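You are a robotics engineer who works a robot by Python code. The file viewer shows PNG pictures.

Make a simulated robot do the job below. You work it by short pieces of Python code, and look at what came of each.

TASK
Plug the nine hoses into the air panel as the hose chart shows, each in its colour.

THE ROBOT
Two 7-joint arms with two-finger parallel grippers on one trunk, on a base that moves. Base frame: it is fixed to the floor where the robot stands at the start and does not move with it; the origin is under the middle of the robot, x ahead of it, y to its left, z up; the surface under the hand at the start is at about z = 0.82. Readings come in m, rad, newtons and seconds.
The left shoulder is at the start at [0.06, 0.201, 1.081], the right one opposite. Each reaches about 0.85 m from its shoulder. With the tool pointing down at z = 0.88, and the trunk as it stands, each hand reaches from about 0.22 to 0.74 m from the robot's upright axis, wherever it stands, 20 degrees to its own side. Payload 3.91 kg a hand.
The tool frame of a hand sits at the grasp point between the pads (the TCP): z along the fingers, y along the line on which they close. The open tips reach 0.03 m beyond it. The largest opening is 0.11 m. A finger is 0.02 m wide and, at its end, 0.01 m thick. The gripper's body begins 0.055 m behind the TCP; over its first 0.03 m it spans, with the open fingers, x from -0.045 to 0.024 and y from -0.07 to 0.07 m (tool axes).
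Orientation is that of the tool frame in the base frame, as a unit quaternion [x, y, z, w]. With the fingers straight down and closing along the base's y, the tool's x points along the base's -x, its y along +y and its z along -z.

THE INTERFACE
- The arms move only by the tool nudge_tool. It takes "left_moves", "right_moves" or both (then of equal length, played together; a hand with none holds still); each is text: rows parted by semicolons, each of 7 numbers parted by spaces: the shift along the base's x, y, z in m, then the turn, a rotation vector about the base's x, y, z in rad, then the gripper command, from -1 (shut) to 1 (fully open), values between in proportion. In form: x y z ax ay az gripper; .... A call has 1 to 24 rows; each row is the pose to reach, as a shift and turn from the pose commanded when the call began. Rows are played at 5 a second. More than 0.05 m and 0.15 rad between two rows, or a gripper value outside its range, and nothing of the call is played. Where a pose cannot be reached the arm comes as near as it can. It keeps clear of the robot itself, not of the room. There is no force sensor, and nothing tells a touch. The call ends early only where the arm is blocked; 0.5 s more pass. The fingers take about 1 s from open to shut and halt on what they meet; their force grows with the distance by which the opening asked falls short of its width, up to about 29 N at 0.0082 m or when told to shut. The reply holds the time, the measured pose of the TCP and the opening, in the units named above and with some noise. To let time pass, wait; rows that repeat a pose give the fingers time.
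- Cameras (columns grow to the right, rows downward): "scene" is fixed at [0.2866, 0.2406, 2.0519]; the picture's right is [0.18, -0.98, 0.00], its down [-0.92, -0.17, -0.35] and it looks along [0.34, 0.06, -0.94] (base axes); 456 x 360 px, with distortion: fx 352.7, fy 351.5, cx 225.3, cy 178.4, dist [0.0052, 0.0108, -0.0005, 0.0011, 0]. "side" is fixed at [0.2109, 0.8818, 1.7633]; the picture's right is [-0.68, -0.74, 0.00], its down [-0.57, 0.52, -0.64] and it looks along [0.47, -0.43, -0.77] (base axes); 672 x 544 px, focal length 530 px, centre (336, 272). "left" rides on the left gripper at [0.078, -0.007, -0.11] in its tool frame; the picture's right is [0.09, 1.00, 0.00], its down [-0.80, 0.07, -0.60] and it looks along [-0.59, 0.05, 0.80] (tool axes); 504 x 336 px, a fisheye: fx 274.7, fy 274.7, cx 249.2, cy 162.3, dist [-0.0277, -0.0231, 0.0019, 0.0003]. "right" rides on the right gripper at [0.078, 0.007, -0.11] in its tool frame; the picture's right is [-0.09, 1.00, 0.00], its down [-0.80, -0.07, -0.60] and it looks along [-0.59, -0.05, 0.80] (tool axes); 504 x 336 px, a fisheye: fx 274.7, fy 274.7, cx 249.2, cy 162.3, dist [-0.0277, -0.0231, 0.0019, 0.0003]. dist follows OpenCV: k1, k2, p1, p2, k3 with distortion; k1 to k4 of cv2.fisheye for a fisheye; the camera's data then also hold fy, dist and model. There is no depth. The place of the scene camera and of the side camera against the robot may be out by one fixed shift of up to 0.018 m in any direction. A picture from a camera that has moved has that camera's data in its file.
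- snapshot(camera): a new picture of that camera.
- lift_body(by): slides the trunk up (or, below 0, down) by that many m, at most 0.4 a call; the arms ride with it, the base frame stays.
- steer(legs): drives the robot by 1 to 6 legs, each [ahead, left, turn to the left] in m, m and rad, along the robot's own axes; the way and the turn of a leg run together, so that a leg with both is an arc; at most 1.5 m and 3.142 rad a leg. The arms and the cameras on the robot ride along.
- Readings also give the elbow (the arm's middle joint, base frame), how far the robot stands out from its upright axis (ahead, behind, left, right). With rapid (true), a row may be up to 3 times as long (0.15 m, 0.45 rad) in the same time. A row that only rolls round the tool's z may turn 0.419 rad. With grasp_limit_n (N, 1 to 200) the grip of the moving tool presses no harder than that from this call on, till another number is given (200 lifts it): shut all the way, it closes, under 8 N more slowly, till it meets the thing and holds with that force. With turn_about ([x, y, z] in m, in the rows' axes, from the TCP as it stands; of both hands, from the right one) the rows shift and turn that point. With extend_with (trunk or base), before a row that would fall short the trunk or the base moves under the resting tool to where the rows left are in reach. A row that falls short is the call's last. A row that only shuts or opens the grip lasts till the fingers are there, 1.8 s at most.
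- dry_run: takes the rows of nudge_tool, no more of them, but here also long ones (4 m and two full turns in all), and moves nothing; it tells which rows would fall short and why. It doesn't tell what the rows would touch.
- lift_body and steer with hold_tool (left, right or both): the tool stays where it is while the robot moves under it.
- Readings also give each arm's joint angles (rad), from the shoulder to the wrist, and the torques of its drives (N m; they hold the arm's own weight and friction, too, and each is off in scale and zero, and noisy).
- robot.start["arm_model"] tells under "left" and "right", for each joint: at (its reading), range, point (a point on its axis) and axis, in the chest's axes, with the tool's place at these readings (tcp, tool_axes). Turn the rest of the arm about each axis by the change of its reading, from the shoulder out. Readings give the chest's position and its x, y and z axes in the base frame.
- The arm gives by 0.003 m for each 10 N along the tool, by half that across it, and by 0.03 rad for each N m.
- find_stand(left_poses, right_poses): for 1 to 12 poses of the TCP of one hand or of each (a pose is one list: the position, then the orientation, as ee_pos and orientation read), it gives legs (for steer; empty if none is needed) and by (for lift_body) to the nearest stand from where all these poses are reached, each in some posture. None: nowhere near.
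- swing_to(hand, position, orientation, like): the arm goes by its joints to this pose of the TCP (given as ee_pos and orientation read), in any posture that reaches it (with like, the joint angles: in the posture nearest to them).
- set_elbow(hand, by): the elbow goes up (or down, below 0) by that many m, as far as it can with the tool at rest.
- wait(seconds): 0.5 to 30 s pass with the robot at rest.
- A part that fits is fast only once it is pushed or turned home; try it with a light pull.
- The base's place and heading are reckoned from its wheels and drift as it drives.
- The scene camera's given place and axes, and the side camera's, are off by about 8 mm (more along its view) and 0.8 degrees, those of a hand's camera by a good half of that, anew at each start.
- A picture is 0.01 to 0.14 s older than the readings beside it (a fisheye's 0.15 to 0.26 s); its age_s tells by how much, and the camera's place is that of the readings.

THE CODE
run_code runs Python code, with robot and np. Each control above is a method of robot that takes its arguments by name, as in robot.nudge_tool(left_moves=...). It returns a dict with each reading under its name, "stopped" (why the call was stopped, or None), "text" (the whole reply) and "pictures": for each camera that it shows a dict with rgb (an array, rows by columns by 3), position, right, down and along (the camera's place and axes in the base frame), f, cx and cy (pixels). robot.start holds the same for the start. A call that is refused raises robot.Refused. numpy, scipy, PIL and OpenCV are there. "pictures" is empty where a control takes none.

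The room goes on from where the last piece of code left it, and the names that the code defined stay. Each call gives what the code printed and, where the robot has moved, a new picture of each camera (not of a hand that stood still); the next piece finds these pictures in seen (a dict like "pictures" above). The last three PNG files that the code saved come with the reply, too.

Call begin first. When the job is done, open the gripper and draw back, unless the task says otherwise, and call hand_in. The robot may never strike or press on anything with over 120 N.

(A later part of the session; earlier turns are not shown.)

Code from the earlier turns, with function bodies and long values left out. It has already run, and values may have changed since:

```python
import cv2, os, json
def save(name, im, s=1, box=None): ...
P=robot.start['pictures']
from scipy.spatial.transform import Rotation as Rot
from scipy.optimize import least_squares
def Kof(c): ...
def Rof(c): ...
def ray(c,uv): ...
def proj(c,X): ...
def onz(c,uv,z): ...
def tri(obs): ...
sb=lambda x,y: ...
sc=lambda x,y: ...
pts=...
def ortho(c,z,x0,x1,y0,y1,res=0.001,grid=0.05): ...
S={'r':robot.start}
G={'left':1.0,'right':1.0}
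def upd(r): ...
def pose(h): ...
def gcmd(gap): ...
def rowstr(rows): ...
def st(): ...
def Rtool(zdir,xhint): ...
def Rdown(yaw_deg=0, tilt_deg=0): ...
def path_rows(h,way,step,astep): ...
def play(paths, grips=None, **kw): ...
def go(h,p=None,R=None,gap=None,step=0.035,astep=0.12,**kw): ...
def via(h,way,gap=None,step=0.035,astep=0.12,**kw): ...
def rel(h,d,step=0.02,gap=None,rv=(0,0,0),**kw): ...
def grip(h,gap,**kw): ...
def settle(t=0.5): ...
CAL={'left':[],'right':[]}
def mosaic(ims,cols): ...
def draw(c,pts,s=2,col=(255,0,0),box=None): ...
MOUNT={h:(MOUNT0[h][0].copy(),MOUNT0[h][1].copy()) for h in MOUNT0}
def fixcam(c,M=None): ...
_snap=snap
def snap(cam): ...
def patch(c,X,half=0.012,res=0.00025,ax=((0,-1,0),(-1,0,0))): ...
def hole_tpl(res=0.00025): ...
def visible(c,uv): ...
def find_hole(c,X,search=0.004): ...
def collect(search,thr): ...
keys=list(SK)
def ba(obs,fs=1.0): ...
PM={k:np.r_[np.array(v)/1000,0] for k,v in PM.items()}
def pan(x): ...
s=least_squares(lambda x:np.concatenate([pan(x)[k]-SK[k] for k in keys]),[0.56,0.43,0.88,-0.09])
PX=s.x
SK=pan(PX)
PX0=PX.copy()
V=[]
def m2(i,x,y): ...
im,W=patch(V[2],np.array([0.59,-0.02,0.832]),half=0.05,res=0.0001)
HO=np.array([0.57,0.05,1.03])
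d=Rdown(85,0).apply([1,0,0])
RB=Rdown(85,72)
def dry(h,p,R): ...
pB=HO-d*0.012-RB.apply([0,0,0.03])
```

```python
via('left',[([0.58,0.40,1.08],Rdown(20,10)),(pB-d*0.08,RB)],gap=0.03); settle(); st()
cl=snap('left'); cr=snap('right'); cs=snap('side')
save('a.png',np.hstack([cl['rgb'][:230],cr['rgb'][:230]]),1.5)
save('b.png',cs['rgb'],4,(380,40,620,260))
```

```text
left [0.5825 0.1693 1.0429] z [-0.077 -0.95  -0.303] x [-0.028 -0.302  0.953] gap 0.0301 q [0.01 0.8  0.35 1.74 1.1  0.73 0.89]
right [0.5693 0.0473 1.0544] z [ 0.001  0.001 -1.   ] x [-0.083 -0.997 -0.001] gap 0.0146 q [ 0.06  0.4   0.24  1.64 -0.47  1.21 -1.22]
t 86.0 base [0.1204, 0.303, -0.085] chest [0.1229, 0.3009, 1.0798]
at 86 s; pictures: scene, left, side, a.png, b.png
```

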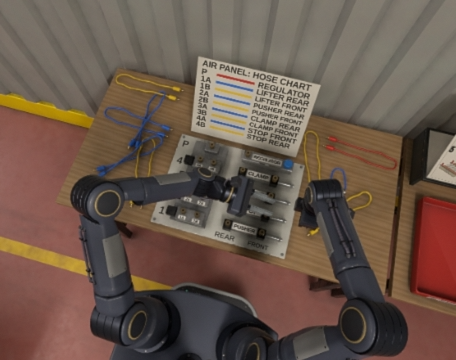

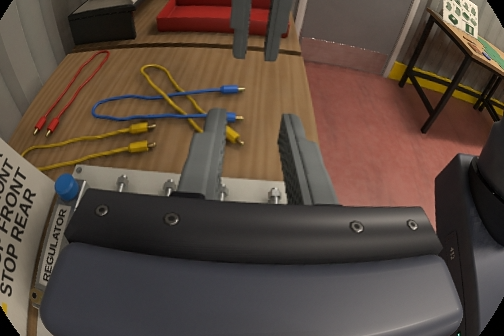

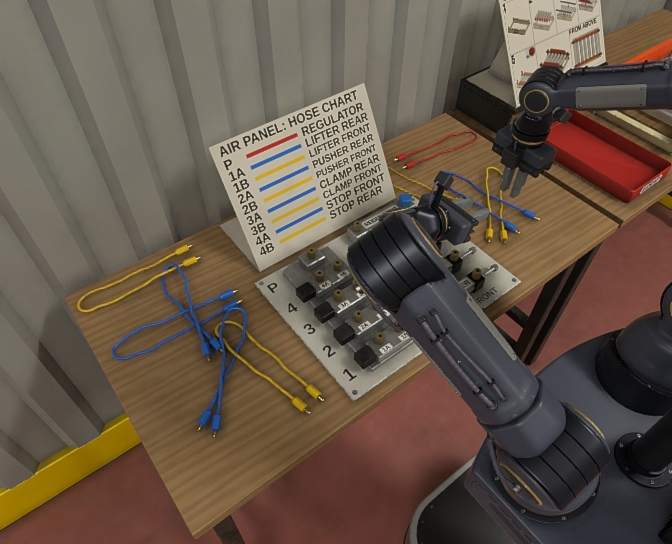

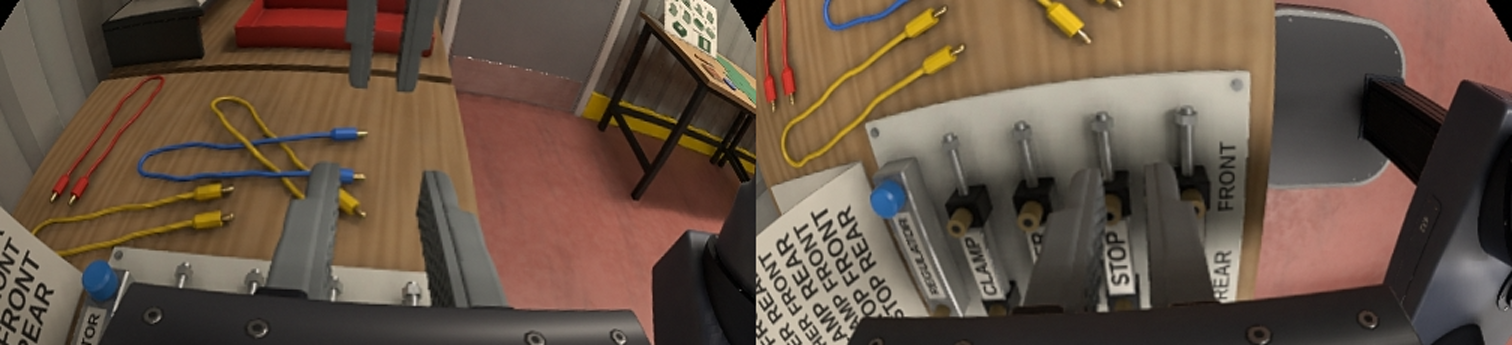

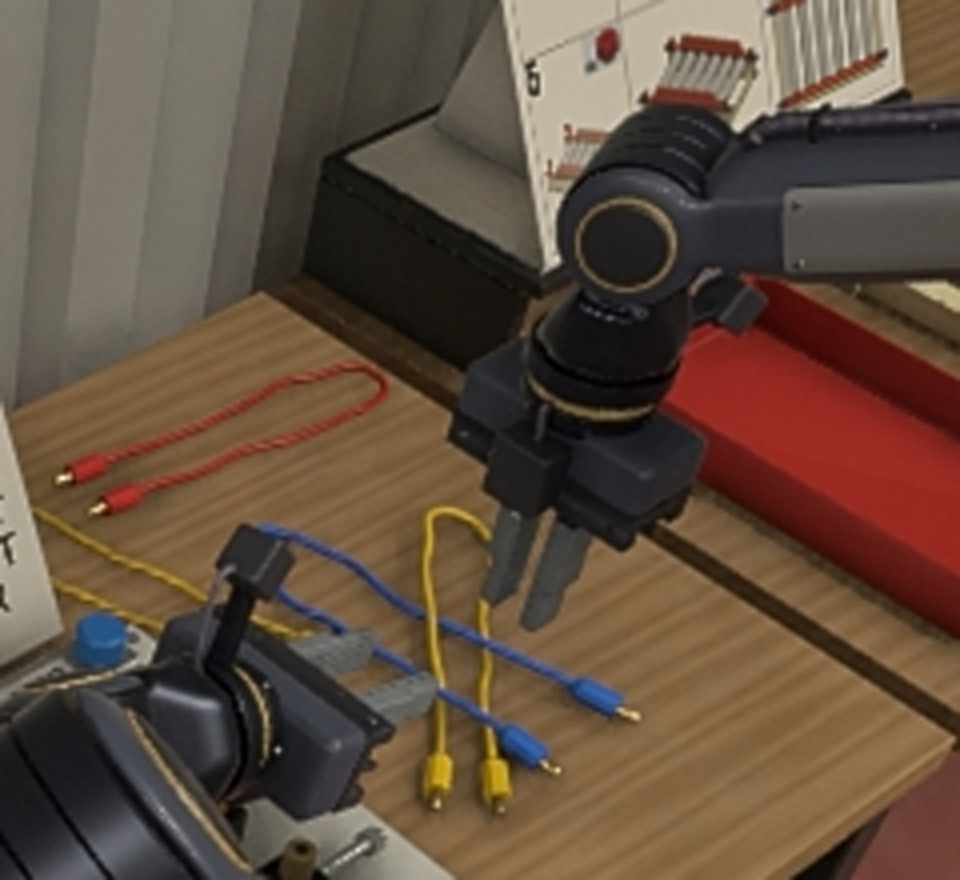

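```python
def tcp(h):
    c=snap(h); return c['Tp'],Rot.from_matrix(c['TR'])
pA,RA=tcp('right'); print(pA)
axis0=pA+RA.apply([0,0,0.023])
pB=axis0-d*0.017-RB.apply([0,0,0.03])
go('left',pB-d*0.02,RB,gap=0.0146); go('left',pB,RB,step=0.01); settle(); st()
cl=snap('left'); cr=snap('right'); cs=snap('side')
print(cl['Tp']-pB)
def finger_lines(c):
    g=c['gap']/2; L=[]
    for s in(1,-1):
        q=np.array([[0.01,s*g,0],[0.01,s*g,0.03],[-0.01,s*g,0.03],[-0.01,s*g,0]]); L.append(c['Tp']+q@c['TR'].T)
        q=np.array([[0.01,s*g,0.03],[0.01,s*(g+0.01),0.03],[-0.01,s*(g+0.01),0.03],[-0.01,s*g,0.03]]); L.append(c['Tp']+q@c['TR'].T)
    return L
def crop(c,center,half=(50,50),s=6,lines=(),pts=(),col=(255,0,255)):
    u0=int(round(center[0]))-half[0]; v0=int(round(center[1]))-half[1]
    M=np.array([[s,0,(-u0+.5)*s-.5],[0,s,(-v0+.5)*s-.5]],float)
    im=cv2.warpAffine(c['rgb'],M,(2*half[0]*s,2*half[1]*s),flags=cv2.INTER_CUBIC)
    for L in lines:
        q=proj(c,L)@M[:,:2].T+M[:,2]; cv2.polylines(im,[np.round(q*16).astype(np.int32)],False,col,1,cv2.LINE_AA,4)
    for X in pts:
        q=proj(c,X)@M[:,:2].T+M[:,2]; cv2.circle(im,tuple(np.round(q*16).astype(int)),32,(0,255,0),-1,cv2.LINE_AA,4)
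    c['crop']=(u0,v0,s)
    return im
def unc(c,x,y):
    u0,v0,s=c['crop']; return (u0+(x+.5)/s-.5,v0+(y+.5)/s-.5)
FL=finger_lines(cl)+finger_lines(cr)
save('a.png',np.hstack([crop(c,(250,125),(55,55),7,FL) for c in(cl,cr)]))
save('b.png',cs['rgb'],4,(420,90,580,250))
```

```text
[0.5699 0.0474 1.0545]
left [0.5743 0.0934 1.0421] z [-0.078 -0.948 -0.309] x [-0.033 -0.307  0.951] gap 0.0141 q [-0.13  0.92  0.39  1.64  1.15  0.59  0.91]
right [0.5693 0.0471 1.0543] z [ 0.001  0.001 -1.   ] x [-0.083 -0.997 -0.001] gap 0.0146 q [ 0.06  0.4   0.24  1.64 -0.47  1.21 -1.22]
t 89.0 base [0.1205, 0.303, -0.085] chest [0.1229, 0.3006, 1.0798]
[ 0.0001 -0.0003  0.0013]
at 89 s; pictures: scene, left, side, a.png, b.png
```

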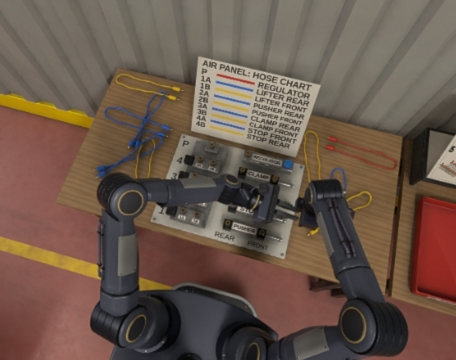

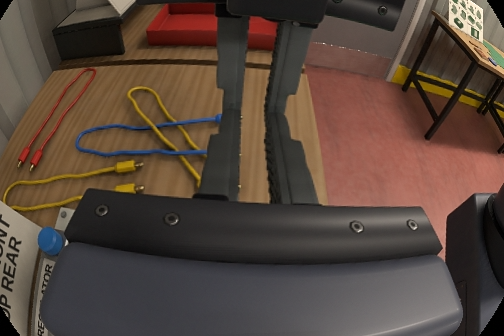

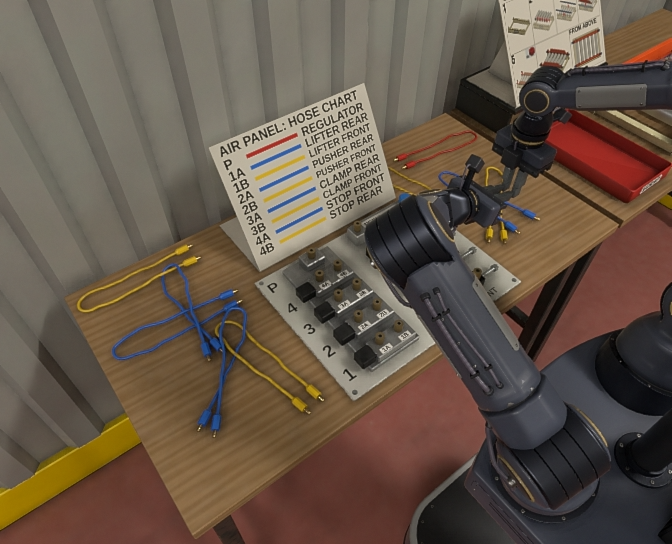

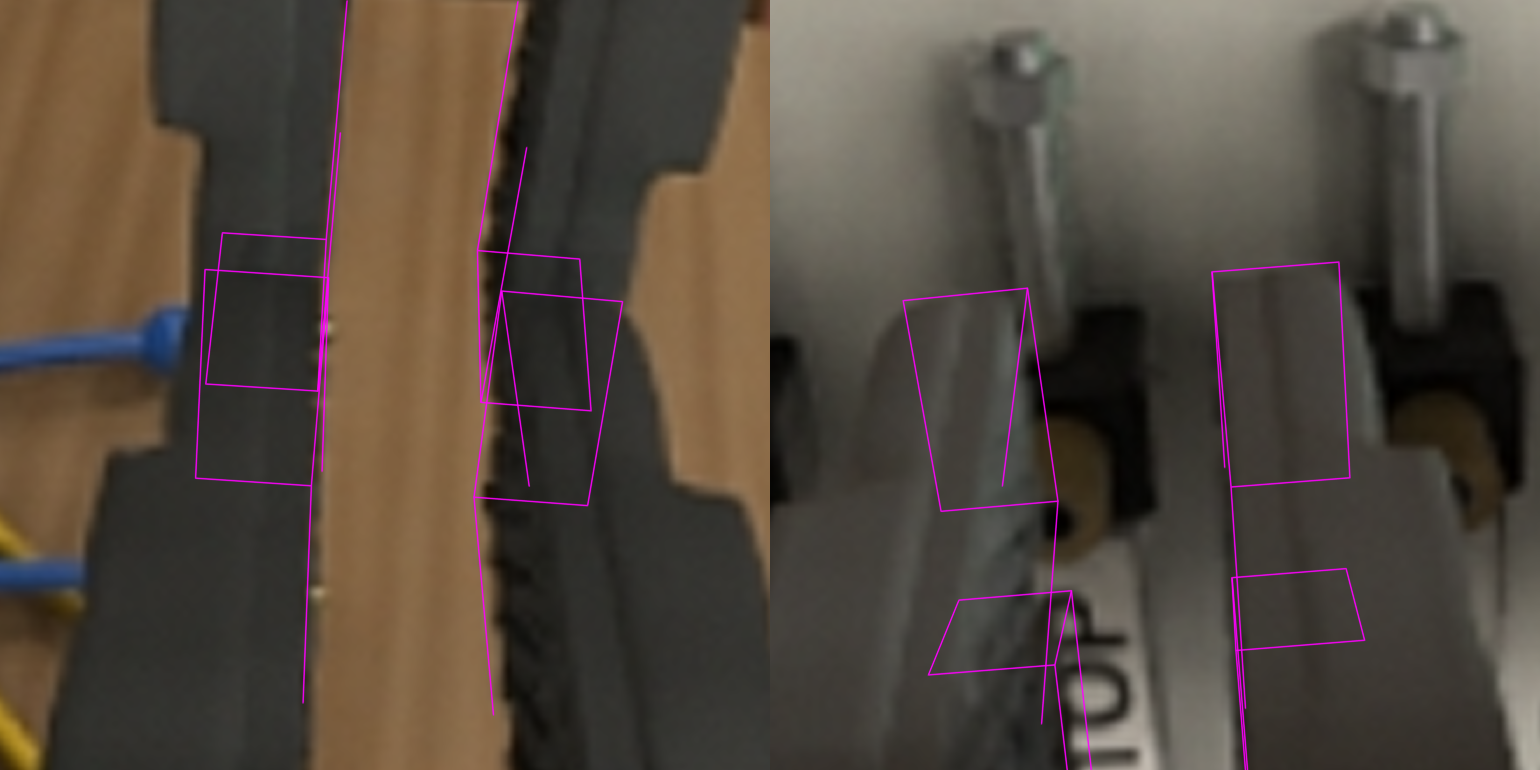

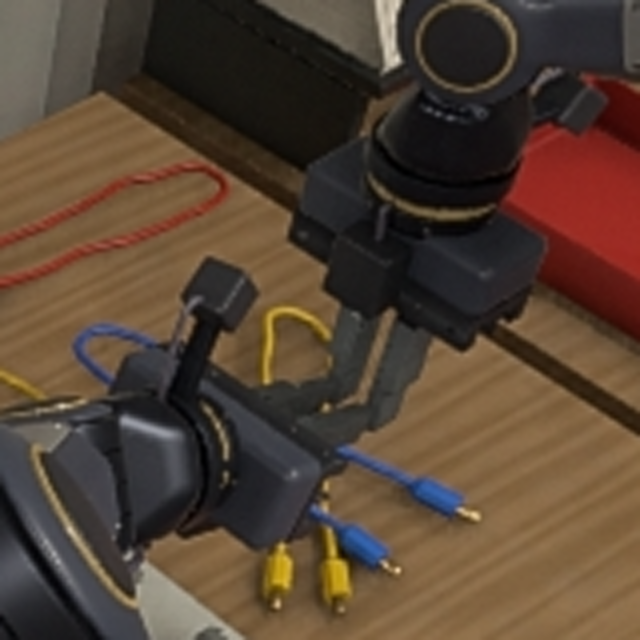

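```python
go('left',pB-d*0.10,RB); go('left',[0.58,0.42,1.08],Rdown(20,10)); 
ims=[]
for h,c in(('left',CAL['left'][2]),('right',CAL['right'][1])):
    FL=finger_lines(c)
    for s in(-1,1):
        ims.append(crop(c,proj(c,c['Tp']+c['TR']@[0,s*0.058,0.028]),(22,32),8,FL)); print(h,s,c['crop'],c['gap'])
save('a.png',np.hstack(ims))
```

```text
left -1 (133, 90, 8) 0.11
left 1 (324, 103, 8) 0.11
right -1 (128, 105, 8) 0.1102
right 1 (324, 88, 8) 0.1102
at 93 s; pictures: scene, left, side, a.png
```

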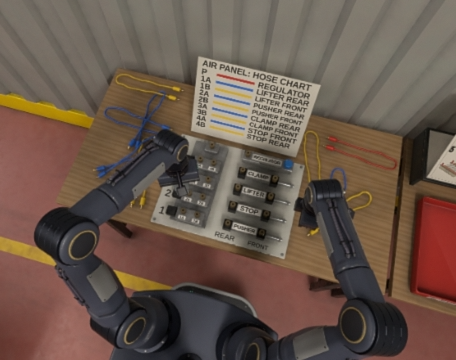

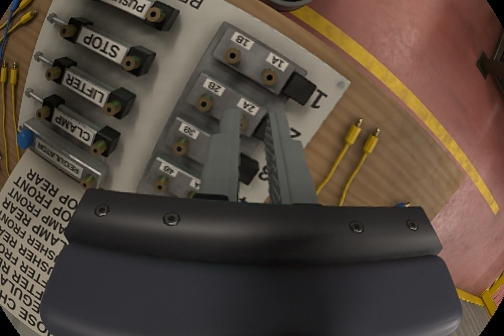

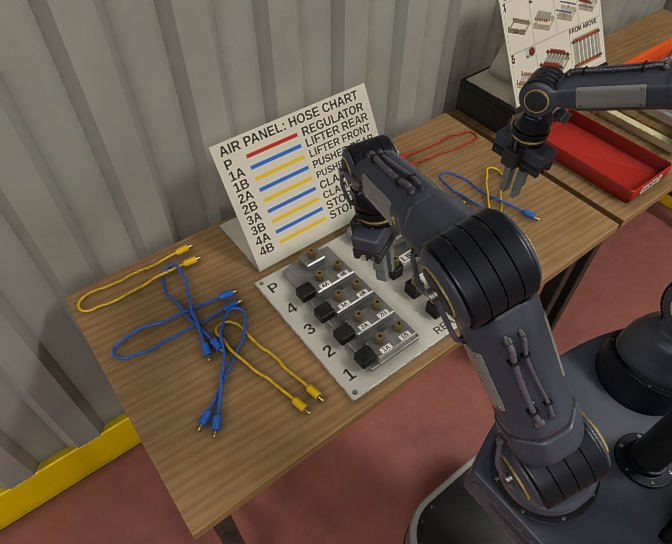

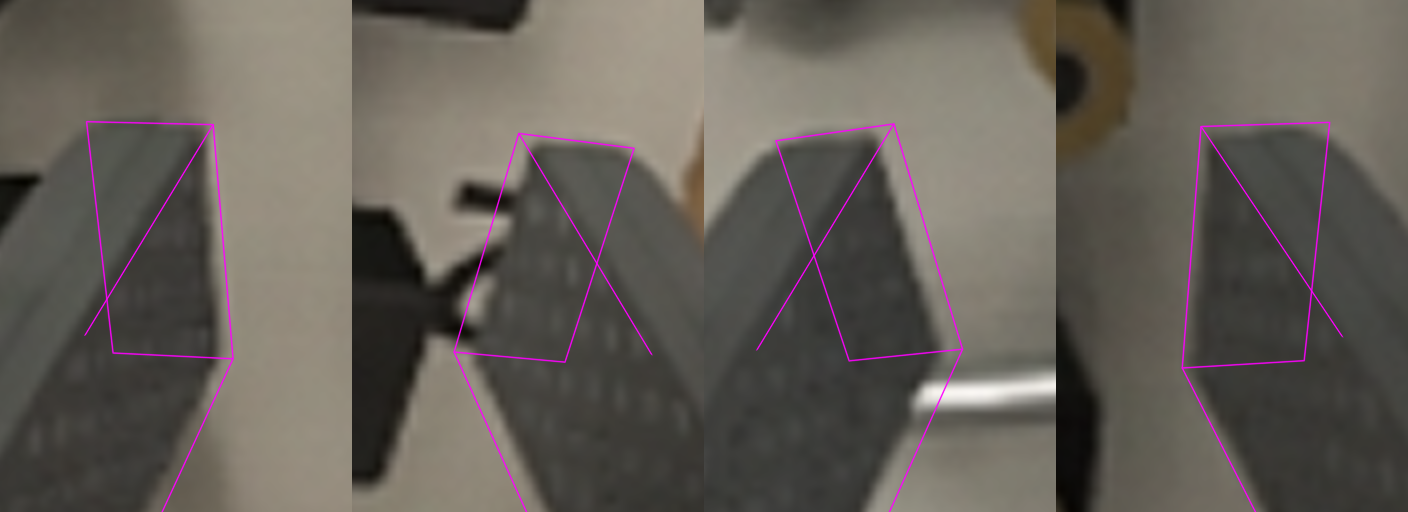

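```python
FIX={}
for cam,idx,f in(('side',0,sb),('scene',1,sc)):
    c0=dict(P[cam]); ks=[k for k in pts if k in SK]
    uv=np.array([f(*pts[k][idx]) for k in ks]); X=np.array([SK[k] for k in ks])
    def mk(x):
        c=dict(c0); c['position']=c0['position']+x[:3]; c['right'],c['down'],c['along']=(Rot.from_rotvec(x[3:]).as_matrix()@Rof(c0)).T; return c
    s=least_squares(lambda x:np.r_[(proj(mk(x),X)-uv).ravel()/0.3,x[:3]/0.013,x[3:]/0.012],np.zeros(6)); print(cam,s.x,s.fun[:-6].std()*0.3)
    c=mk(s.x); FIX[cam]={k:c[k] for k in('position','right','down','along')}
def snap(cam):
    c=_snap(cam)
    if cam in MOUNT: return fixcam(c)
    c.update(FIX[cam]); return c
for k in('y1','y2','r1','r2','tc','chTL','chBL','chBR','pc1','pc3'):
    print(k,*tri([({**P['side'],**FIX['side']},sb(*pts[k][0])),({**P['scene'],**FIX['scene']},sc(*pts[k][1]))]))
c1=snap('scene'); c2=snap('side'); c3=snap('right')
save('a.png',np.hstack([cv2.resize(c1['rgb'][240:360,120:320],None,fx=4,fy=4),cv2.resize(c3['rgb'][0:240,324:504],None,fx=2,fy=2)]))
print(onz(c1,(230,300),0.95),onz(c1,(230,300),1.0))
```

```text
side [-0.016   0.0097  0.008  -0.007  -0.0029 -0.0033] 0.25471254358015194
scene [-0.009  -0.0027  0.0171 -0.0076  0.0039 -0.0074] 0.19879188609352755
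y1 [0.5825 0.6301 0.8305] [array([-0.6, -0.5]), array([0. , 0.4])]
y2 [0.5843 0.5905 0.8285] [array([-1.4, -1.1]), array([0.1, 0.9])]
r1 [ 0.956  -0.0714  0.8385] [array([0., 0.]), array([-0., -0.])]
r2 [ 0.9194 -0.0667  0.834 ] [array([0., 0.]), array([-0., -0.])]
tc [1.1405 0.8447 0.8185] [array([0.5, 0.3]), array([-0.1, -0.3])]
chTL [1.052  0.4617 1.0858] [array([-0.1, -0.1]), array([0. , 0.1])]
chBL [0.9015 0.4781 0.8248] [array([-0.4, -0.3]), array([0.1, 0.3])]
chBR [0.8607 0.0592 0.8245] [array([-0.5, -0.3]), array([0. , 0.4])]
pc1 [0.8767 0.5097 0.8294] [array([0., 0.]), array([-0., -0.])]
pc3 [0.4688 0.0567 0.8277] [array([-0.2, -0.1]), array([0. , 0.1])]
[0.3002 0.22   0.95  ] [0.2992 0.2208 1.    ]
at 93 s; pictures: a.png
```

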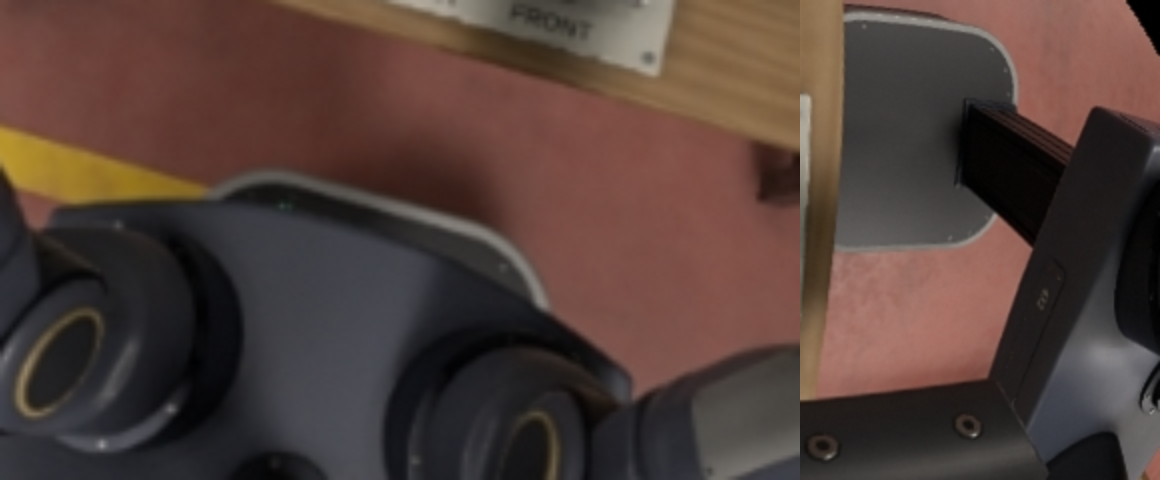

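```python
print(tri([(c3,(473,54)),(c1,(278,336))]))
AM=robot.start['arm_model']
def chest():
    r=S['r']; A=np.array(r['chest axes'],float).T; u,_,vt=np.linalg.svd(A); return np.array(r['chest position'],float),u@vt
def fk(h,q,ch=None):
    m=AM[h]; cp,cR=ch or chest(); R=np.eye(3); t=np.zeros(3); pts_=[]
    for i in range(7):
        p=np.array(m['point'][i]); a=np.array(m['axis'][i]); pts_.append(cp+cR@(R@p+t))
        Ri=Rot.from_rotvec(a/np.linalg.norm(a)*(q[i]-m['at'][i])).as_matrix()
        t=R@(p-Ri@p)+t; R=R@Ri
    return cp+cR@(R@np.array(m['tcp'])+t),cR@R@np.array(m['tool_axes']).T,np.array(pts_)
def ik(h,p,R,q0=None,ch=None):
    q0=np.array(S['r'][h+'_joint angles']) if q0 is None else np.array(q0); rg=np.array(AM[h]['range'])
    def f(q):
        a,B,_=fk(h,q,ch); return np.r_[(a-p)*10,(Rot.from_matrix(B)*R.inv()).as_rotvec()*2,(q-q0)*0.01]
    s=least_squares(f,np.clip(q0,rg[:,0]+0.06,rg[:,1]-0.06),bounds=(rg[:,0]+0.05,rg[:,1]-0.05))
    return s.x,np.linalg.norm(s.fun[:3])/10,np.linalg.norm(s.fun[3:6])/2
for h in('left','right'): print(fk(h,S['r'][h+'_joint angles'])[0],pose(h)[0])
def chat(x,y,hd=-0.087,z=1.08): return np.array([x,y,z]),Rot.from_euler('z',hd).as_matrix()
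for b in((0.22,0.2,-0.087),(0.22,0.15,-0.087),(0.25,0.15,-0.087)):
    for p in([0.92,-0.06,0.852],[0.956,-0.06,0.852]):
        print(b,p,ik('right',np.array(p),Rdown(85),ch=chat(*b)))
go('right',[0.55,-0.05,1.0],Rdown(120,50)); settle(); c4=snap('right')
```

```text
(array([0.2255, 0.0571, 0.8472]), [array([ 1.7, -3.5]), array([-2. , -1.4])])
[0.5804 0.4175 1.0778] [0.5823 0.4198 1.0789]
[0.5688 0.0452 1.0539] [0.5693 0.0475 1.0544]
(0.22, 0.2, -0.087) [0.92, -0.06, 0.852] (array([ 0.0153,  1.5673,  0.1801,  0.0849, -0.5322,  1.4662, -1.5431]), np.float64(0.006018670281315868), np.float64(0.030782825879004633))
(0.22, 0.2, -0.087) [0.956, -0.06, 0.852] (array([ 0.0118,  1.5699,  0.1838,  0.0849, -0.538 ,  1.376 , -1.5384]), np.float64(0.023708775062508528), np.float64(0.1200118946250215))
(0.22, 0.15, -0.087) [0.92, -0.06, 0.852] (array([-0.0559,  1.5933,  0.18  ,  0.0849, -0.5314,  1.4717, -1.4675]), np.float64(0.004935917718509983), np.float64(0.02525524875262151))
(0.22, 0.15, -0.087) [0.956, -0.06, 0.852] (array([-0.0557,  1.5943,  0.1836,  0.0849, -0.5371,  1.3813, -1.4667]), np.float64(0.0226627011854837), np.float64(0.1148125222022479))
(0.25, 0.15, -0.087) [0.92, -0.06, 0.852] (array([-0.0219,  1.3961,  0.1698,  0.5041, -0.537 ,  1.3065, -1.357 ]), np.float64(2.0858551272023967e-05), np.float64(0.00010884538714230346))
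(0.25, 0.15, -0.087) [0.956, -0.06, 0.852] (array([-0.0559,  1.5933,  0.1806,  0.0849, -0.5323,  1.4568, -1.4674]), np.float64(0.007870508838914622), np.float64(0.040224756071583365))
at 96 s; pictures: scene, right, side
```

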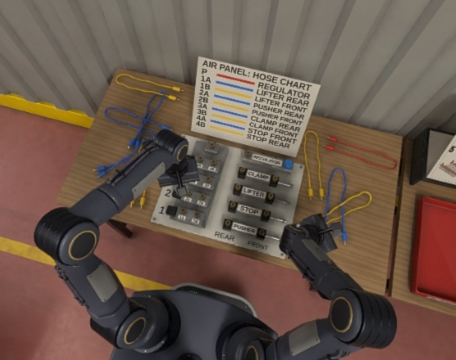

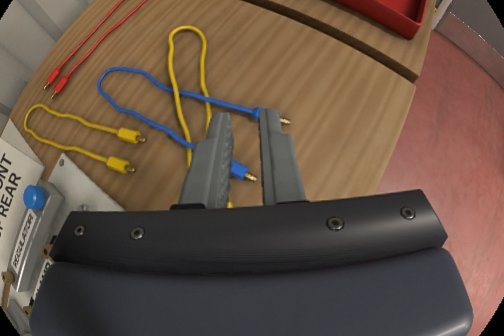

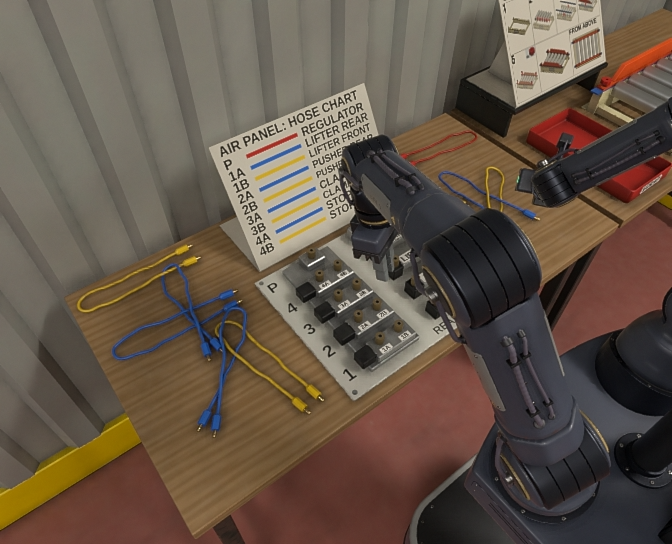

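```python
go('right',[0.55,-0.05,1.05],Rdown(30,0))
upd(robot.lift_body(by=0.04))
upd(robot.steer(legs=[[0.12,-0.08,0.0]])); settle(1); st()
def localize(cs,search=0.012,thr=0.78,skip=(),verbose=True,fit_z=False):
    global PX,SK
    for sr in(search,0.003):
        ob=[]
        for c in cs:
            for k,X in SK.items():
                if k in skip or not visible(c,proj(c,X)): continue
                uv,s=find_hole(c,X,sr)
                if s>thr: ob.append((c,k,uv))
        if len(ob)<3: print('too few holes',len(ob)); return None
        def f(x):
            Q=pan(x); return np.r_[np.concatenate([proj(c,Q[k])-uv for c,k,uv in ob]),(x[2]-PX0[2])*(300 if fit_z else 5000)]
        s=least_squares(f,PX,loss='cauchy',f_scale=1.0 if sr<0.004 else 3.0,x_scale=[1e-3,1e-3,1e-3,1e-2]); old=PX; PX=s.x; SK=pan(PX)
        if verbose: print('holes',len(ob),'shift',(PX-old),'med res',np.median(np.abs(s.fun[:-1])).round(2))
    return PX
```

```text
left [0.6998 0.3274 1.1196] z [-0.165 -0.064 -0.984] x [-0.924 -0.34   0.176] gap 0.0141 q [-0.22  0.44  0.    1.54 -0.23  1.38  0.77]
right [ 0.6665 -0.1416  1.0908] z [ 0.  0. -1.] x [-0.867 -0.499 -0.   ] gap 0.0146 q [ 0.18  0.33  0.08  1.62 -0.41  1.19 -0.56]
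t 103.1 base [0.2364, 0.211, -0.091] chest [0.2406, 0.2112, 1.1201]
at 103 s; pictures: scene, right, left, side
```

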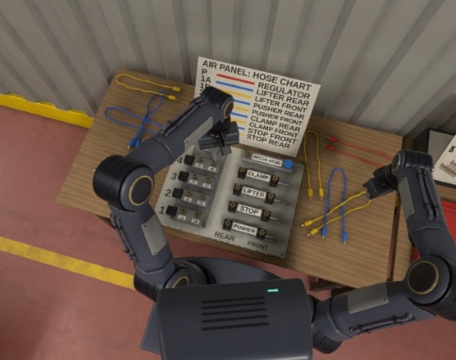

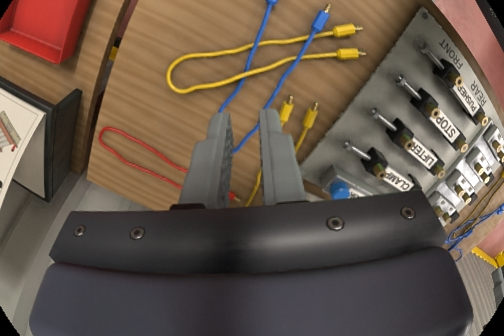

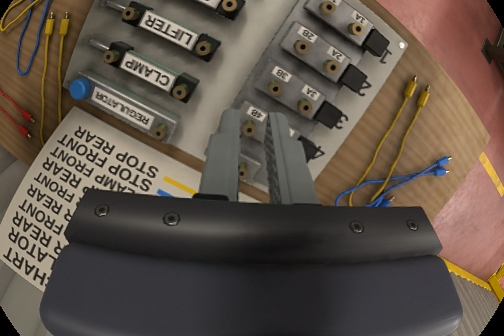

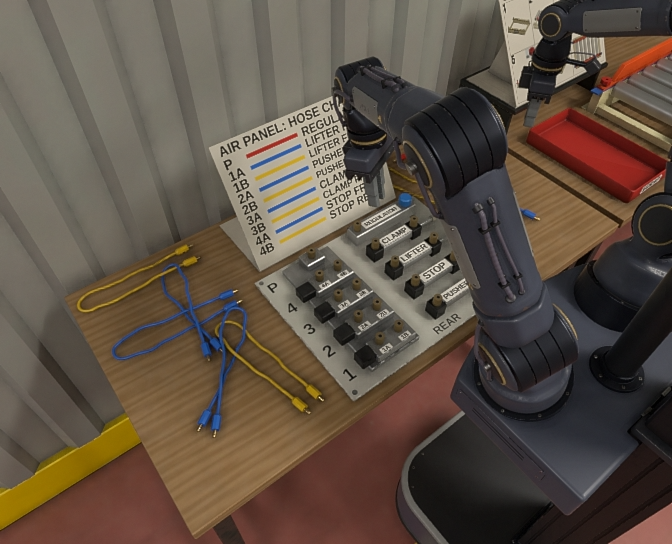

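```python
go('left',[0.66,0.32,1.02],Rdown(-5,0),gap=0.03); settle(); c=snap('left'); localize([c])
go('right',[0.86,-0.09,0.95],Rdown(20,0),gap=0.04); settle(); c1=snap('right')
go('right',[0.88,-0.10,0.92],Rdown(85,0)); settle(); c2=snap('right'); st()
save('a.png',np.hstack([c1['rgb'][:215,60:440],c2['rgb'][:215,60:440]]),2)
```

```text
holes 11 shift [ 0.003  -0.0005  0.     -0.0017] med res 0.12
holes 11 shift [-0.      0.     -0.      0.0005] med res 0.07
left [0.6589 0.3188 1.0188] z [-0.002 -0.002 -1.   ] x [-0.996  0.086  0.002] gap 0.0302 q [-0.22  0.44  0.03  1.94 -0.45  0.91  0.56]
right [ 0.8824 -0.1     0.9189] z [-0.003  0.    -1.   ] x [-0.089 -0.996  0.   ] gap 0.0397 q [ 0.14  1.2   0.21  0.7  -0.57  1.27 -1.46]
t 110.1 base [0.2364, 0.2109, -0.091] chest [0.2396, 0.2108, 1.119]
at 110 s; pictures: scene, right, left, side, a.png
```

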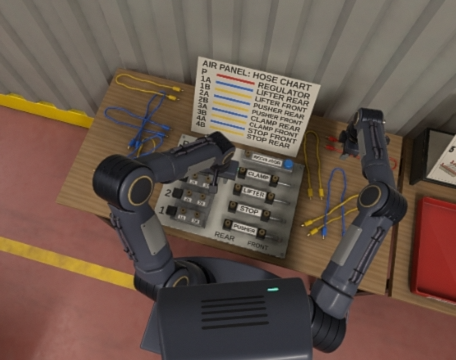

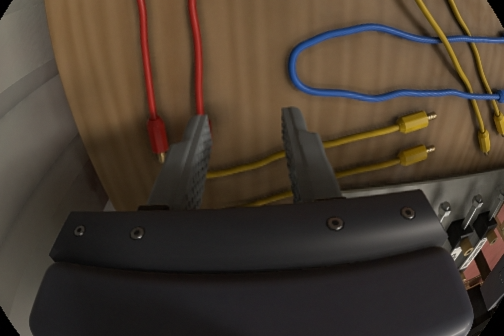

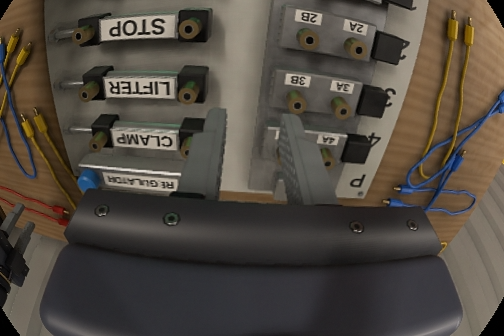

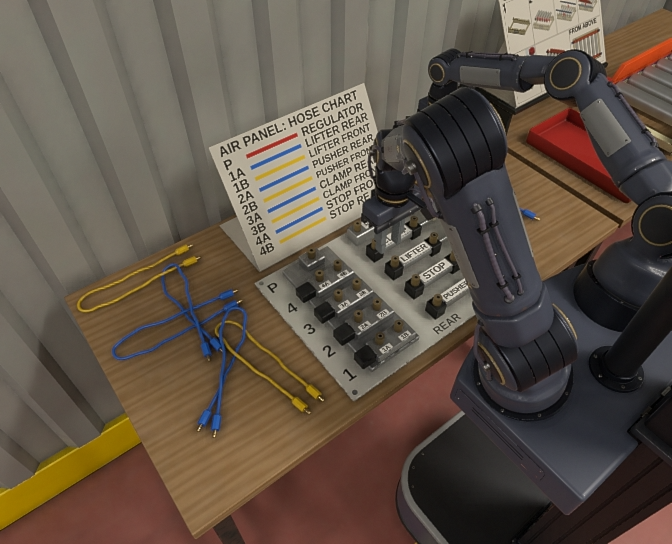

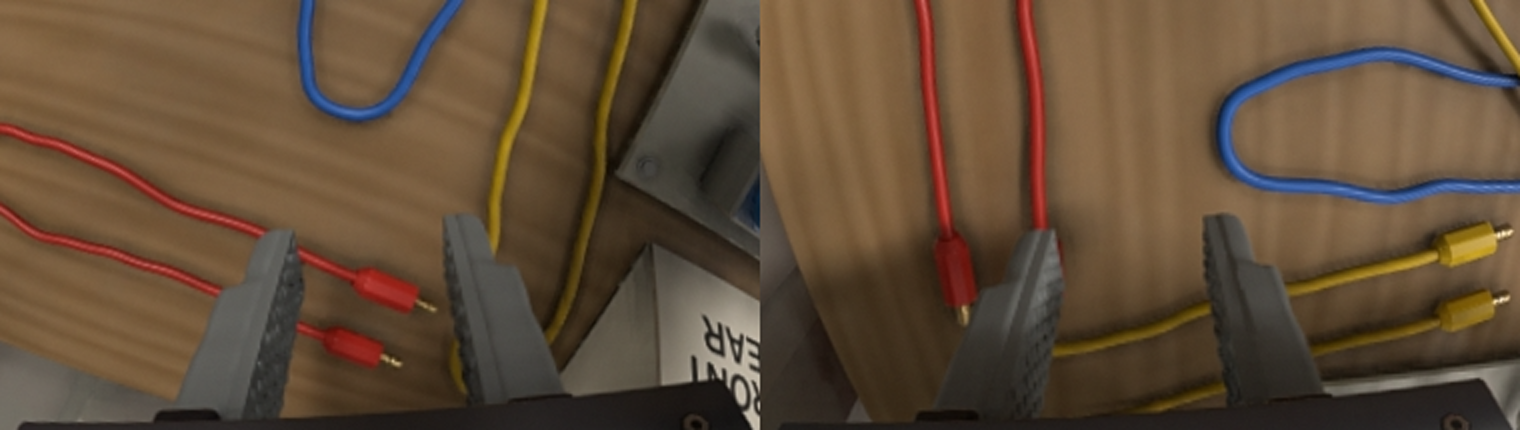

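```python
from scipy.ndimage import map_coordinates
from scipy.spatial import ConvexHull
PL=dict(R=0.0073,L=0.026,Lc=0.030,Rc=0.0045,Lt=0.0148,Rt=0.003); ZP=0.828
def colorness(im,col):
    f=im.astype(np.float32); R,Gc,B=f[...,0],f[...,1],f[...,2]
    if col=='y': return np.clip(((np.minimum(R,Gc*1.2)-B)/(R+15)-0.48)/0.2,0,1)*np.clip((Gc/(R+1)-0.6)/0.1,0,1)
    if col=='b': return np.clip(((B-R)/(B+15)-0.2)/0.25,0,1)
    if col=='r': return np.clip(((R-Gc)/(R+15)-0.38)/0.2,0,1)
def basis(d):
    a=np.cross(d,[0,0,1.] if abs(d[2])<0.9 else [1.,0,0]); a/=np.linalg.norm(a); return a,np.cross(d,a)
def finger_boxes(cs):
    B=[]
    for c in cs:
        g=c['gap']/2
        for s in(1,-1):
            for lo,hi in(([-0.0105,g,0.003],[0.0105,g+0.012,0.0305]),([-0.012,g,-0.056],[0.012,g+0.018,0.005])):
                lo,hi=np.array(lo),np.array(hi)
                if s<0: lo[1],hi[1]=-hi[1],-lo[1]
                B.append((c['Tp'],c['TR'],lo,hi))
        B.append((c['Tp'],c['TR'],np.array([-0.045,-0.075,-0.12]),np.array([0.026,0.075,-0.053])))
    return B
def occluded(o,X,boxes,behind=0.0):
    out=np.zeros(len(X),bool)
    for p,R,lo,hi in boxes:
        a=(o-p)@R; b=(X-p)@R; dd=b-a; dd[np.abs(dd)<1e-9]=1e-9
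        t1=(lo-a)/dd; t2=(hi-a)/dd; tn=np.minimum(t1,t2).max(1); tf=np.maximum(t1,t2).min(1)
        out|=(tn<tf)&(tn<1+behind)&(tf>0)
    return out
def sil(c,F,d):
    # points of the outline as (s, angle, radius) and their 3D outward normals
    v=F-0.013*d-c['position']; v/=np.linalg.norm(v); n=np.cross(d,v); n/=np.linalg.norm(n); w=np.cross(n,d)  # w: away from the camera, across the axis
    if w@v<0: w=-w
    X=[];T=[]
    for s in np.linspace(-0.025,-0.001,13):
        for sg in(1,-1): X.append(F+s*d+sg*PL['R']*n); T.append(d)
    sg=1 if d@v<0 else -1   # face seen: its far rim is the outline
    for a in np.radians([-75,-62,-50,-38,38,50,62,75]):
        X.append(F+PL['R']*(np.sin(a)*n+sg*np.cos(a)*w)); T.append(np.cos(a)*n-sg*np.sin(a)*w)
    if abs(d@v)<0.45:
      for s in(-0.027,-0.0283):
        for sg2 in(1,-1):
            k=(PL['R']-PL['Rc'])/(PL['Lc']-PL['L']); X.append(F+s*d+sg2*(PL['R']-k*(-s-PL['L']))*n); T.append(d+sg2*k*n)
    X=np.array(X);T=np.array(T); u=proj(c,X); t=proj(c,X+1e-4*T)-u; N=np.c_[t[:,1],-t[:,0]]; N/=np.linalg.norm(N,axis=1,keepdims=True)
    ctr=proj(c,F-0.013*d); N*=np.sign(((u-ctr)*N).sum(1))[:,None]
    return X,u,N
def plug_lines(c,F,d):
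    a,b=basis(d); th=np.linspace(0,2*np.pi,25)[:,None]; L=[]
    for prof in([(0,PL['R']),(-PL['L'],PL['R']),(-PL['Lc'],PL['Rc'])],[(0,PL['Rt']),(PL['Lt']-0.0015,PL['Rt']),(PL['Lt'],0.0015)]):
        Q=np.vstack([F+s*d+r*(np.cos(th)*a+np.sin(th)*b) for s,r in prof]); hv=ConvexHull(proj(c,Q)).vertices; L.append(Q[np.r_[hv,hv[0]]])
    return L
def plug_edges(c,F,d,col,rng,boxes):
    X,u,N=sil(c,F,d); key='cn'+col
    if key not in c: c[key]=colorness(c['rgb'],col)
    ts=np.arange(-rng-3,rng+3.01,0.25); out=[]
    occ=occluded(c['position'],X,boxes) if boxes else np.zeros(len(X),bool)
    for i in range(len(X)):
        if occ[i] or not(3<u[i,0]<c['rgb'].shape[1]-4 and 3<u[i,1]<c['rgb'].shape[0]-4): continue
        q=u[i]+ts[:,None]*N[i]; pr=map_coordinates(c[key],[q[:,1],q[:,0]],order=1)
        sc_=np.array([pr[j-8:j].mean()-pr[j+1:j+9].mean() for j in range(12,len(ts)-12)]); sc2=sc_-0.02*np.abs(ts[12:-12]); j=sc2.argmax()
        if sc_[j]<0.5: continue
        j+=12; rgb=np.array([map_coordinates(c['rgb'][...,k].astype(np.float32),[q[j-10:j+11,1],q[j-10:j+11,0]],order=1) for k in range(3)]).T
        ci,co=rgb[:3].mean(0),rgb[-3:].mean(0); al=np.clip((rgb-co)@(ci-co)/((ci-co)@(ci-co)+1e-6),0,1)
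        out.append((i,u[i]+N[i]*(ts[j-10]-0.125+al.sum()*0.25)))
    return out
def fit_plug(cs,F,d,col,z=None,boxes=None,rngs=(6,3,2),prior=None,verbose=True):
    F=np.array(F,float); d=np.array(d,float); d/=np.linalg.norm(d); F0,d0=F.copy(),d.copy()
    for rng in rngs:
        E=[plug_edges(c,F,d,col,rng,boxes if boxes is not None else (finger_boxes([c]) if 'Tp' in c else None)) for c in cs]
        a,b=basis(d)
        def un(x):
            e=d+x[3]*a+x[4]*b; return F+x[:3],e/np.linalg.norm(e)
        def f(x):
            F1,d1=un(x); out=[]
            for c,e in zip(cs,E):
                if not e: continue
                X,u,N=sil(c,F1,d1); idx=[i for i,_ in e]; out.append(((np.array([q for _,q in e])-u[idx])*N[idx]).sum(1)-x[5])
            out.append([x[5]*1.0])
            if z is not None: out.append([(F1[2]-z)/0.0003,d1[2]/0.01])
            else: out.append([0,0])
            out.append(prior(F1,d1) if prior else np.r_[(F1-F0)/0.03,(d1-d0)/0.7])
            return np.concatenate(out)
        s=least_squares(f,np.zeros(6),loss='soft_l1',f_scale=0.5,x_scale=[1e-3]*3+[0.03]*2+[1]); F,d=un(s.x)
    n=sum(len(e) for e in E)
    if verbose: print('plug F',F,'d',d.round(3),'edges',[len(e) for e in E],'rms %.2f'%np.sqrt((s.fun[:max(n,1)]**2).mean()),'bias %.2f'%s.x[5])
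    return F,d
def plug_crop(c,F,d,half=(40,40),s=5,extra=(),pts=()): return crop(c,proj(c,F-0.005*d),half,s,plug_lines(c,F,d)+list(extra),pts,col=(0,255,255))
def init_plug(c,tip,rear,z=ZP):
    a,b=onz(c,tip,z),onz(c,rear,z); d=(a-b)/np.linalg.norm(a-b); return (a+b)/2+d*0.0075,d
Fa,da=fit_plug(V[:3],*init_plug(V[2],m2(2,288,467)[1],m2(2,308,586)[1]),'y')
Fb,db=fit_plug(V[:3],*init_plug(V[2],m2(2,399,457)[1],m2(2,396,577)[1]),'y')
F1,d1=fit_plug([c1],*init_plug(c1,(60+437/2,311/2),(60+355/2,277/2)),'r',z=ZP)
F2,d2=fit_plug([c1,c2],*init_plug(c1,(60+403/2,364/2),(60+325/2,337/2)),'r')
save('a.png',mosaic([plug_crop(c,Fb,db) for c in V[:3]]+[plug_crop(c1,F1,d1),plug_crop(c1,F2,d2),plug_crop(c2,F2,d2)],3))
```

```text
plug F [ 0.5737 -0.0221  0.8301] d [-0.664  0.746  0.053] edges [38, 38, 38] rms 0.70 bias 0.25
plug F [0.6021 0.0011 0.8309] d [-0.554  0.829  0.079] edges [38, 38, 38] rms 0.51 bias 0.17
plug F [ 0.9299 -0.0531  0.828 ] d [ 0.181  0.983 -0.   ] edges [38] rms 0.17 bias 0.17
Traceback (most recent call last):
  File "code21", line 93, in <module>
    F2,d2=fit_plug([c1,c2],*init_plug(c1,(60+403/2,364/2),(60+325/2,337/2)),'r')
          ~~~~~~~~^^^^^^^^^^^^^^^^^^^^^^^^^^^^^^^^^^^^^^^^^^^^^^^^^^^^^^^^^^^^^^
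  File "code21", line 83, in fit_plug
    s=least_squares(f,np.zeros(6),loss='soft_l1',f_scale=0.5,x_scale=[1e-3]*3+[0.03]*2+[1]); F,d=un(s.x)
  File "code21", line 77, in f
    X,u,N=sil(c,F1,d1); idx=[i for i,_ in e]; out.append(((np.array([q for _,q in e])-u[idx])*N[idx]).sum(1)-x[5])
                                                                                      ~^^^^^
IndexError: index 34 is out of bounds for axis 0 with size 34
at 110 s; pictures: none, as the robot has not moved
```

```python
def sil(c,F,d):
    v=F-0.013*d-c['position']; v/=np.linalg.norm(v); n=np.cross(d,v); n/=np.linalg.norm(n); w=np.cross(n,d)
    if w@v<0: w=-w
    X=[];T=[]
    for s in np.linspace(-0.025,-0.001,13):
        for sg in(1,-1): X.append(F+s*d+sg*PL['R']*n); T.append(d)
    sg=1 if d@v<0 else -1
    for a in np.radians([-75,-62,-50,-38,38,50,62,75]):
        X.append(F+PL['R']*(np.sin(a)*n+sg*np.cos(a)*w)); T.append(np.cos(a)*n-sg*np.sin(a)*w)
    for s in(-0.027,-0.0283):
        for sg2 in(1,-1):
            k=(PL['R']-PL['Rc'])/(PL['Lc']-PL['L']); X.append(F+s*d+sg2*(PL['R']-k*(-s-PL['L']))*n); T.append(d+sg2*k*n)
    X=np.array(X);T=np.array(T); u=proj(c,X); t=proj(c,X+1e-4*T)-u; N=np.c_[t[:,1],-t[:,0]]; N/=np.linalg.norm(N,axis=1,keepdims=True)
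    ctr=proj(c,F-0.013*d); N*=np.sign(((u-ctr)*N).sum(1))[:,None]
    c['_dv']=abs(d@v)
    return X,u,N
_pe=plug_edges
def plug_edges(c,F,d,col,rng,boxes):
    e=_pe(c,F,d,col,rng,boxes)
    return [x for x in e if x[0]<34 or c['_dv']<0.45]
def plug_crop(c,F,d,half=(36,36),s=5,extra=(),pts=()): return crop(c,proj(c,F-0.005*d),half,s,plug_lines(c,F,d)+list(extra),pts,col=(0,255,255))
F2,d2=fit_plug([c1,c2],*init_plug(c1,(60+403/2,364/2),(60+325/2,337/2)),'r')
for c in V[:3]: fit_plug([c],Fb,db,'y',z=ZP)
save('a.png',mosaic([plug_crop(c,Fb,db) for c in V[:3]]+[plug_crop(c1,F1,d1),plug_crop(c1,F2,d2),plug_crop(c2,F2,d2)],3))
```

```text
plug F [ 0.9729 -0.0598  0.8238] d [ 0.234  0.969 -0.076] edges [38, 30] rms 0.55 bias 0.24
plug F [0.6029 0.002  0.828 ] d [-0.542  0.84   0.001] edges [38] rms 0.38 bias 0.24
plug F [0.6027 0.0017 0.828 ] d [-0.544  0.839 -0.   ] edges [38] rms 0.19 bias 0.24
plug F [0.6021 0.001  0.828 ] d [-0.546  0.838  0.   ] edges [38] rms 0.26 bias 0.28
at 110 s; pictures: a.png
```

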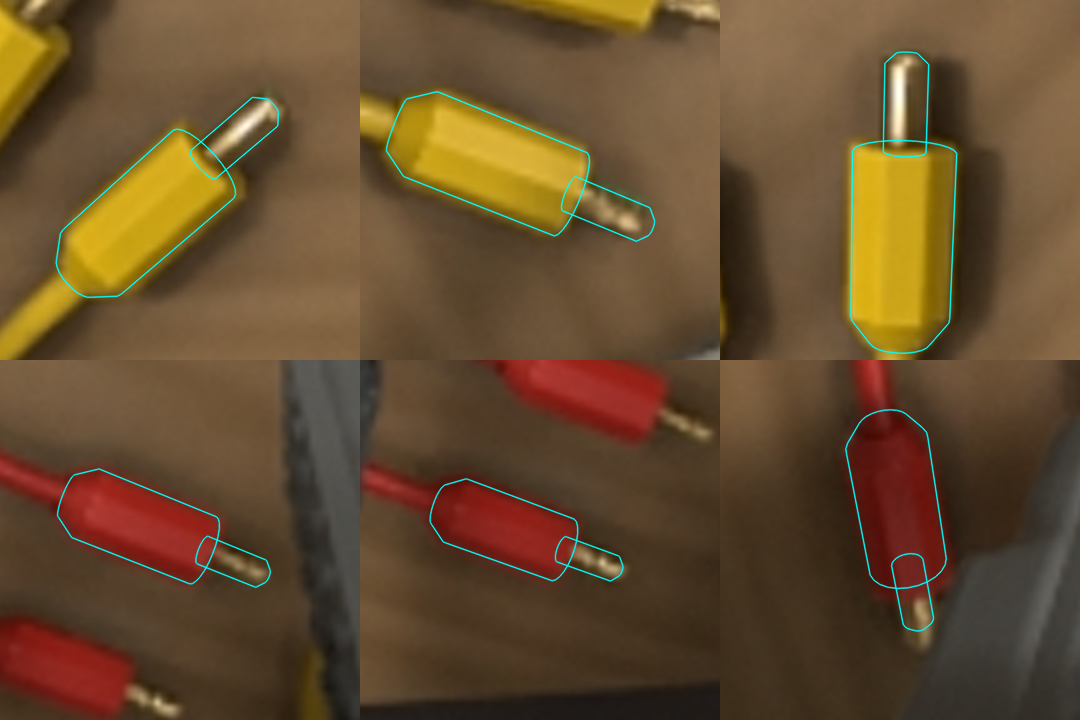

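```python
PL['R']=0.0074; ZT=0.821
def goto(h,p,R,tol=0.0007,n=2,**kw):
    # move, then trim by the camera's noise-free pose
    ok=go(h,p,R,**kw)
    for i in range(n):
        c=snap(h); e=np.array(p)-c['Tp']; rv=(R*Rot.from_matrix(c['TR']).inv()).as_rotvec()
        if np.linalg.norm(e)<tol and np.linalg.norm(rv)<0.01: return c
        if np.linalg.norm(e)>0.008 or np.linalg.norm(rv)>0.08: print('far off',e,rv); return c
        rel(h,e,rv=rv)
    return snap(h)
def pick_pose(F,d,s,rev=False,clear=0.0015):
    dh=np.r_[d[:2],0]; dh/=np.linalg.norm(dh)
    p=F+dh*s; p[2]=ZT+clear+0.03+max(0,F[2]-ZP)
    return p,Rtool([0,0,-1],-dh if rev else dh)
p,R=pick_pose(F1,d1,-0.013,rev=True); print(p)
dry('right',p,R)
c=goto('right',p+[0,0,0.03],R,gap=0.034); st()
F1,d1=fit_plug([c],F1,d1,'r',z=ZP)
save('a.png',plug_crop(c,F1,d1,(60,50)))
```

```text
[ 0.9275 -0.0659  0.8525]
every row is in reach
left [0.659  0.319  1.0188] z [-0.002 -0.002 -1.   ] x [-0.996  0.086  0.002] gap 0.0302 q [-0.22  0.44  0.03  1.94 -0.45  0.91  0.56]
right [ 0.9263 -0.0679  0.8845] z [ 0.001 -0.007 -1.   ] x [-0.18  -0.984  0.007] gap 0.0334 q [ 0.04  1.56  0.19  0.09 -0.55  1.48 -1.47]
t 112.7 base [0.2364, 0.2109, -0.091] chest [0.2399, 0.2114, 1.1187]
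plug F [ 0.931  -0.0534  0.828 ] d [ 0.194  0.981 -0.001] edges [38] rms 0.28 bias 0.59
at 113 s; pictures: scene, right, side, a.png
```

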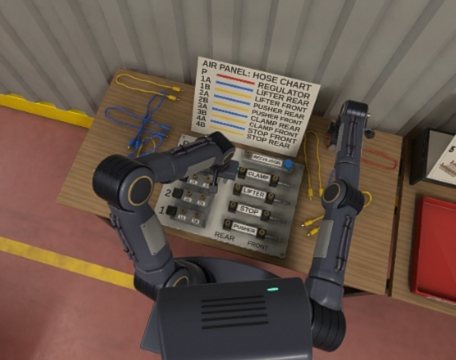

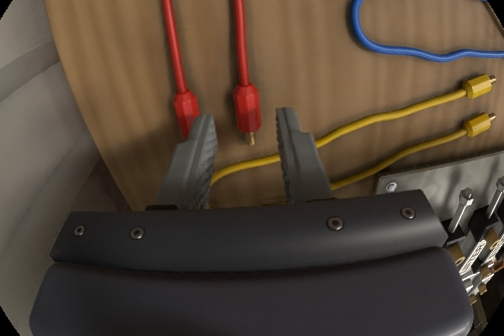

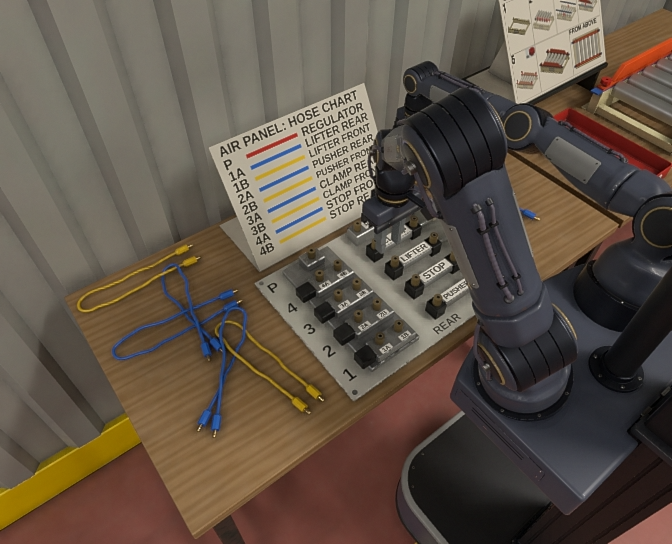

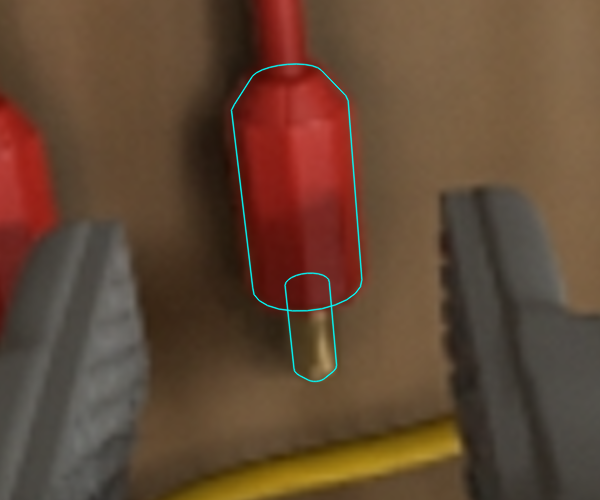

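```python
p,R=pick_pose(F1,d1,-0.013,rev=True); p[0]-=0.003
go('right',p,R,step=0.01); c=snap('right'); print(c['Tp'],c['TR'][:,2]); print(grip('right',0.0))
c=snap('right'); Fg,dg=fit_plug([c],F1,d1,'r',z=ZP); i1=plug_crop(c,Fg,dg,(50,50))
go('right',p+[-0.03,0,0.08],R); settle(); st(); c=snap('right'); i2=crop(c,(250,110),(50,50),5)
cl=snap('left')
save('a.png',np.hstack([i1,i2]))
```

```text
[ 0.9264 -0.0653  0.8515] [ 0.0014  0.002  -1.    ]
0.0148
plug F [ 0.9299 -0.0518  0.828 ] d [ 0.222  0.975 -0.   ] edges [22] rms 0.63 bias 0.20
left [0.659  0.3189 1.0188] z [-0.002 -0.002 -1.   ] x [-0.996  0.086  0.002] gap 0.0302 q [-0.22  0.44  0.03  1.94 -0.45  0.91  0.56]
right [ 0.8952 -0.0661  0.9311] z [-0.004  0.002 -1.   ] x [-0.198 -0.98  -0.001] gap 0.0148 q [ 0.07  1.24  0.18  0.63 -0.54  1.32 -1.32]
t 116.6 base [0.2364, 0.2109, -0.091] chest [0.2398, 0.2113, 1.1187]
at 117 s; pictures: scene, right, side, a.png
```

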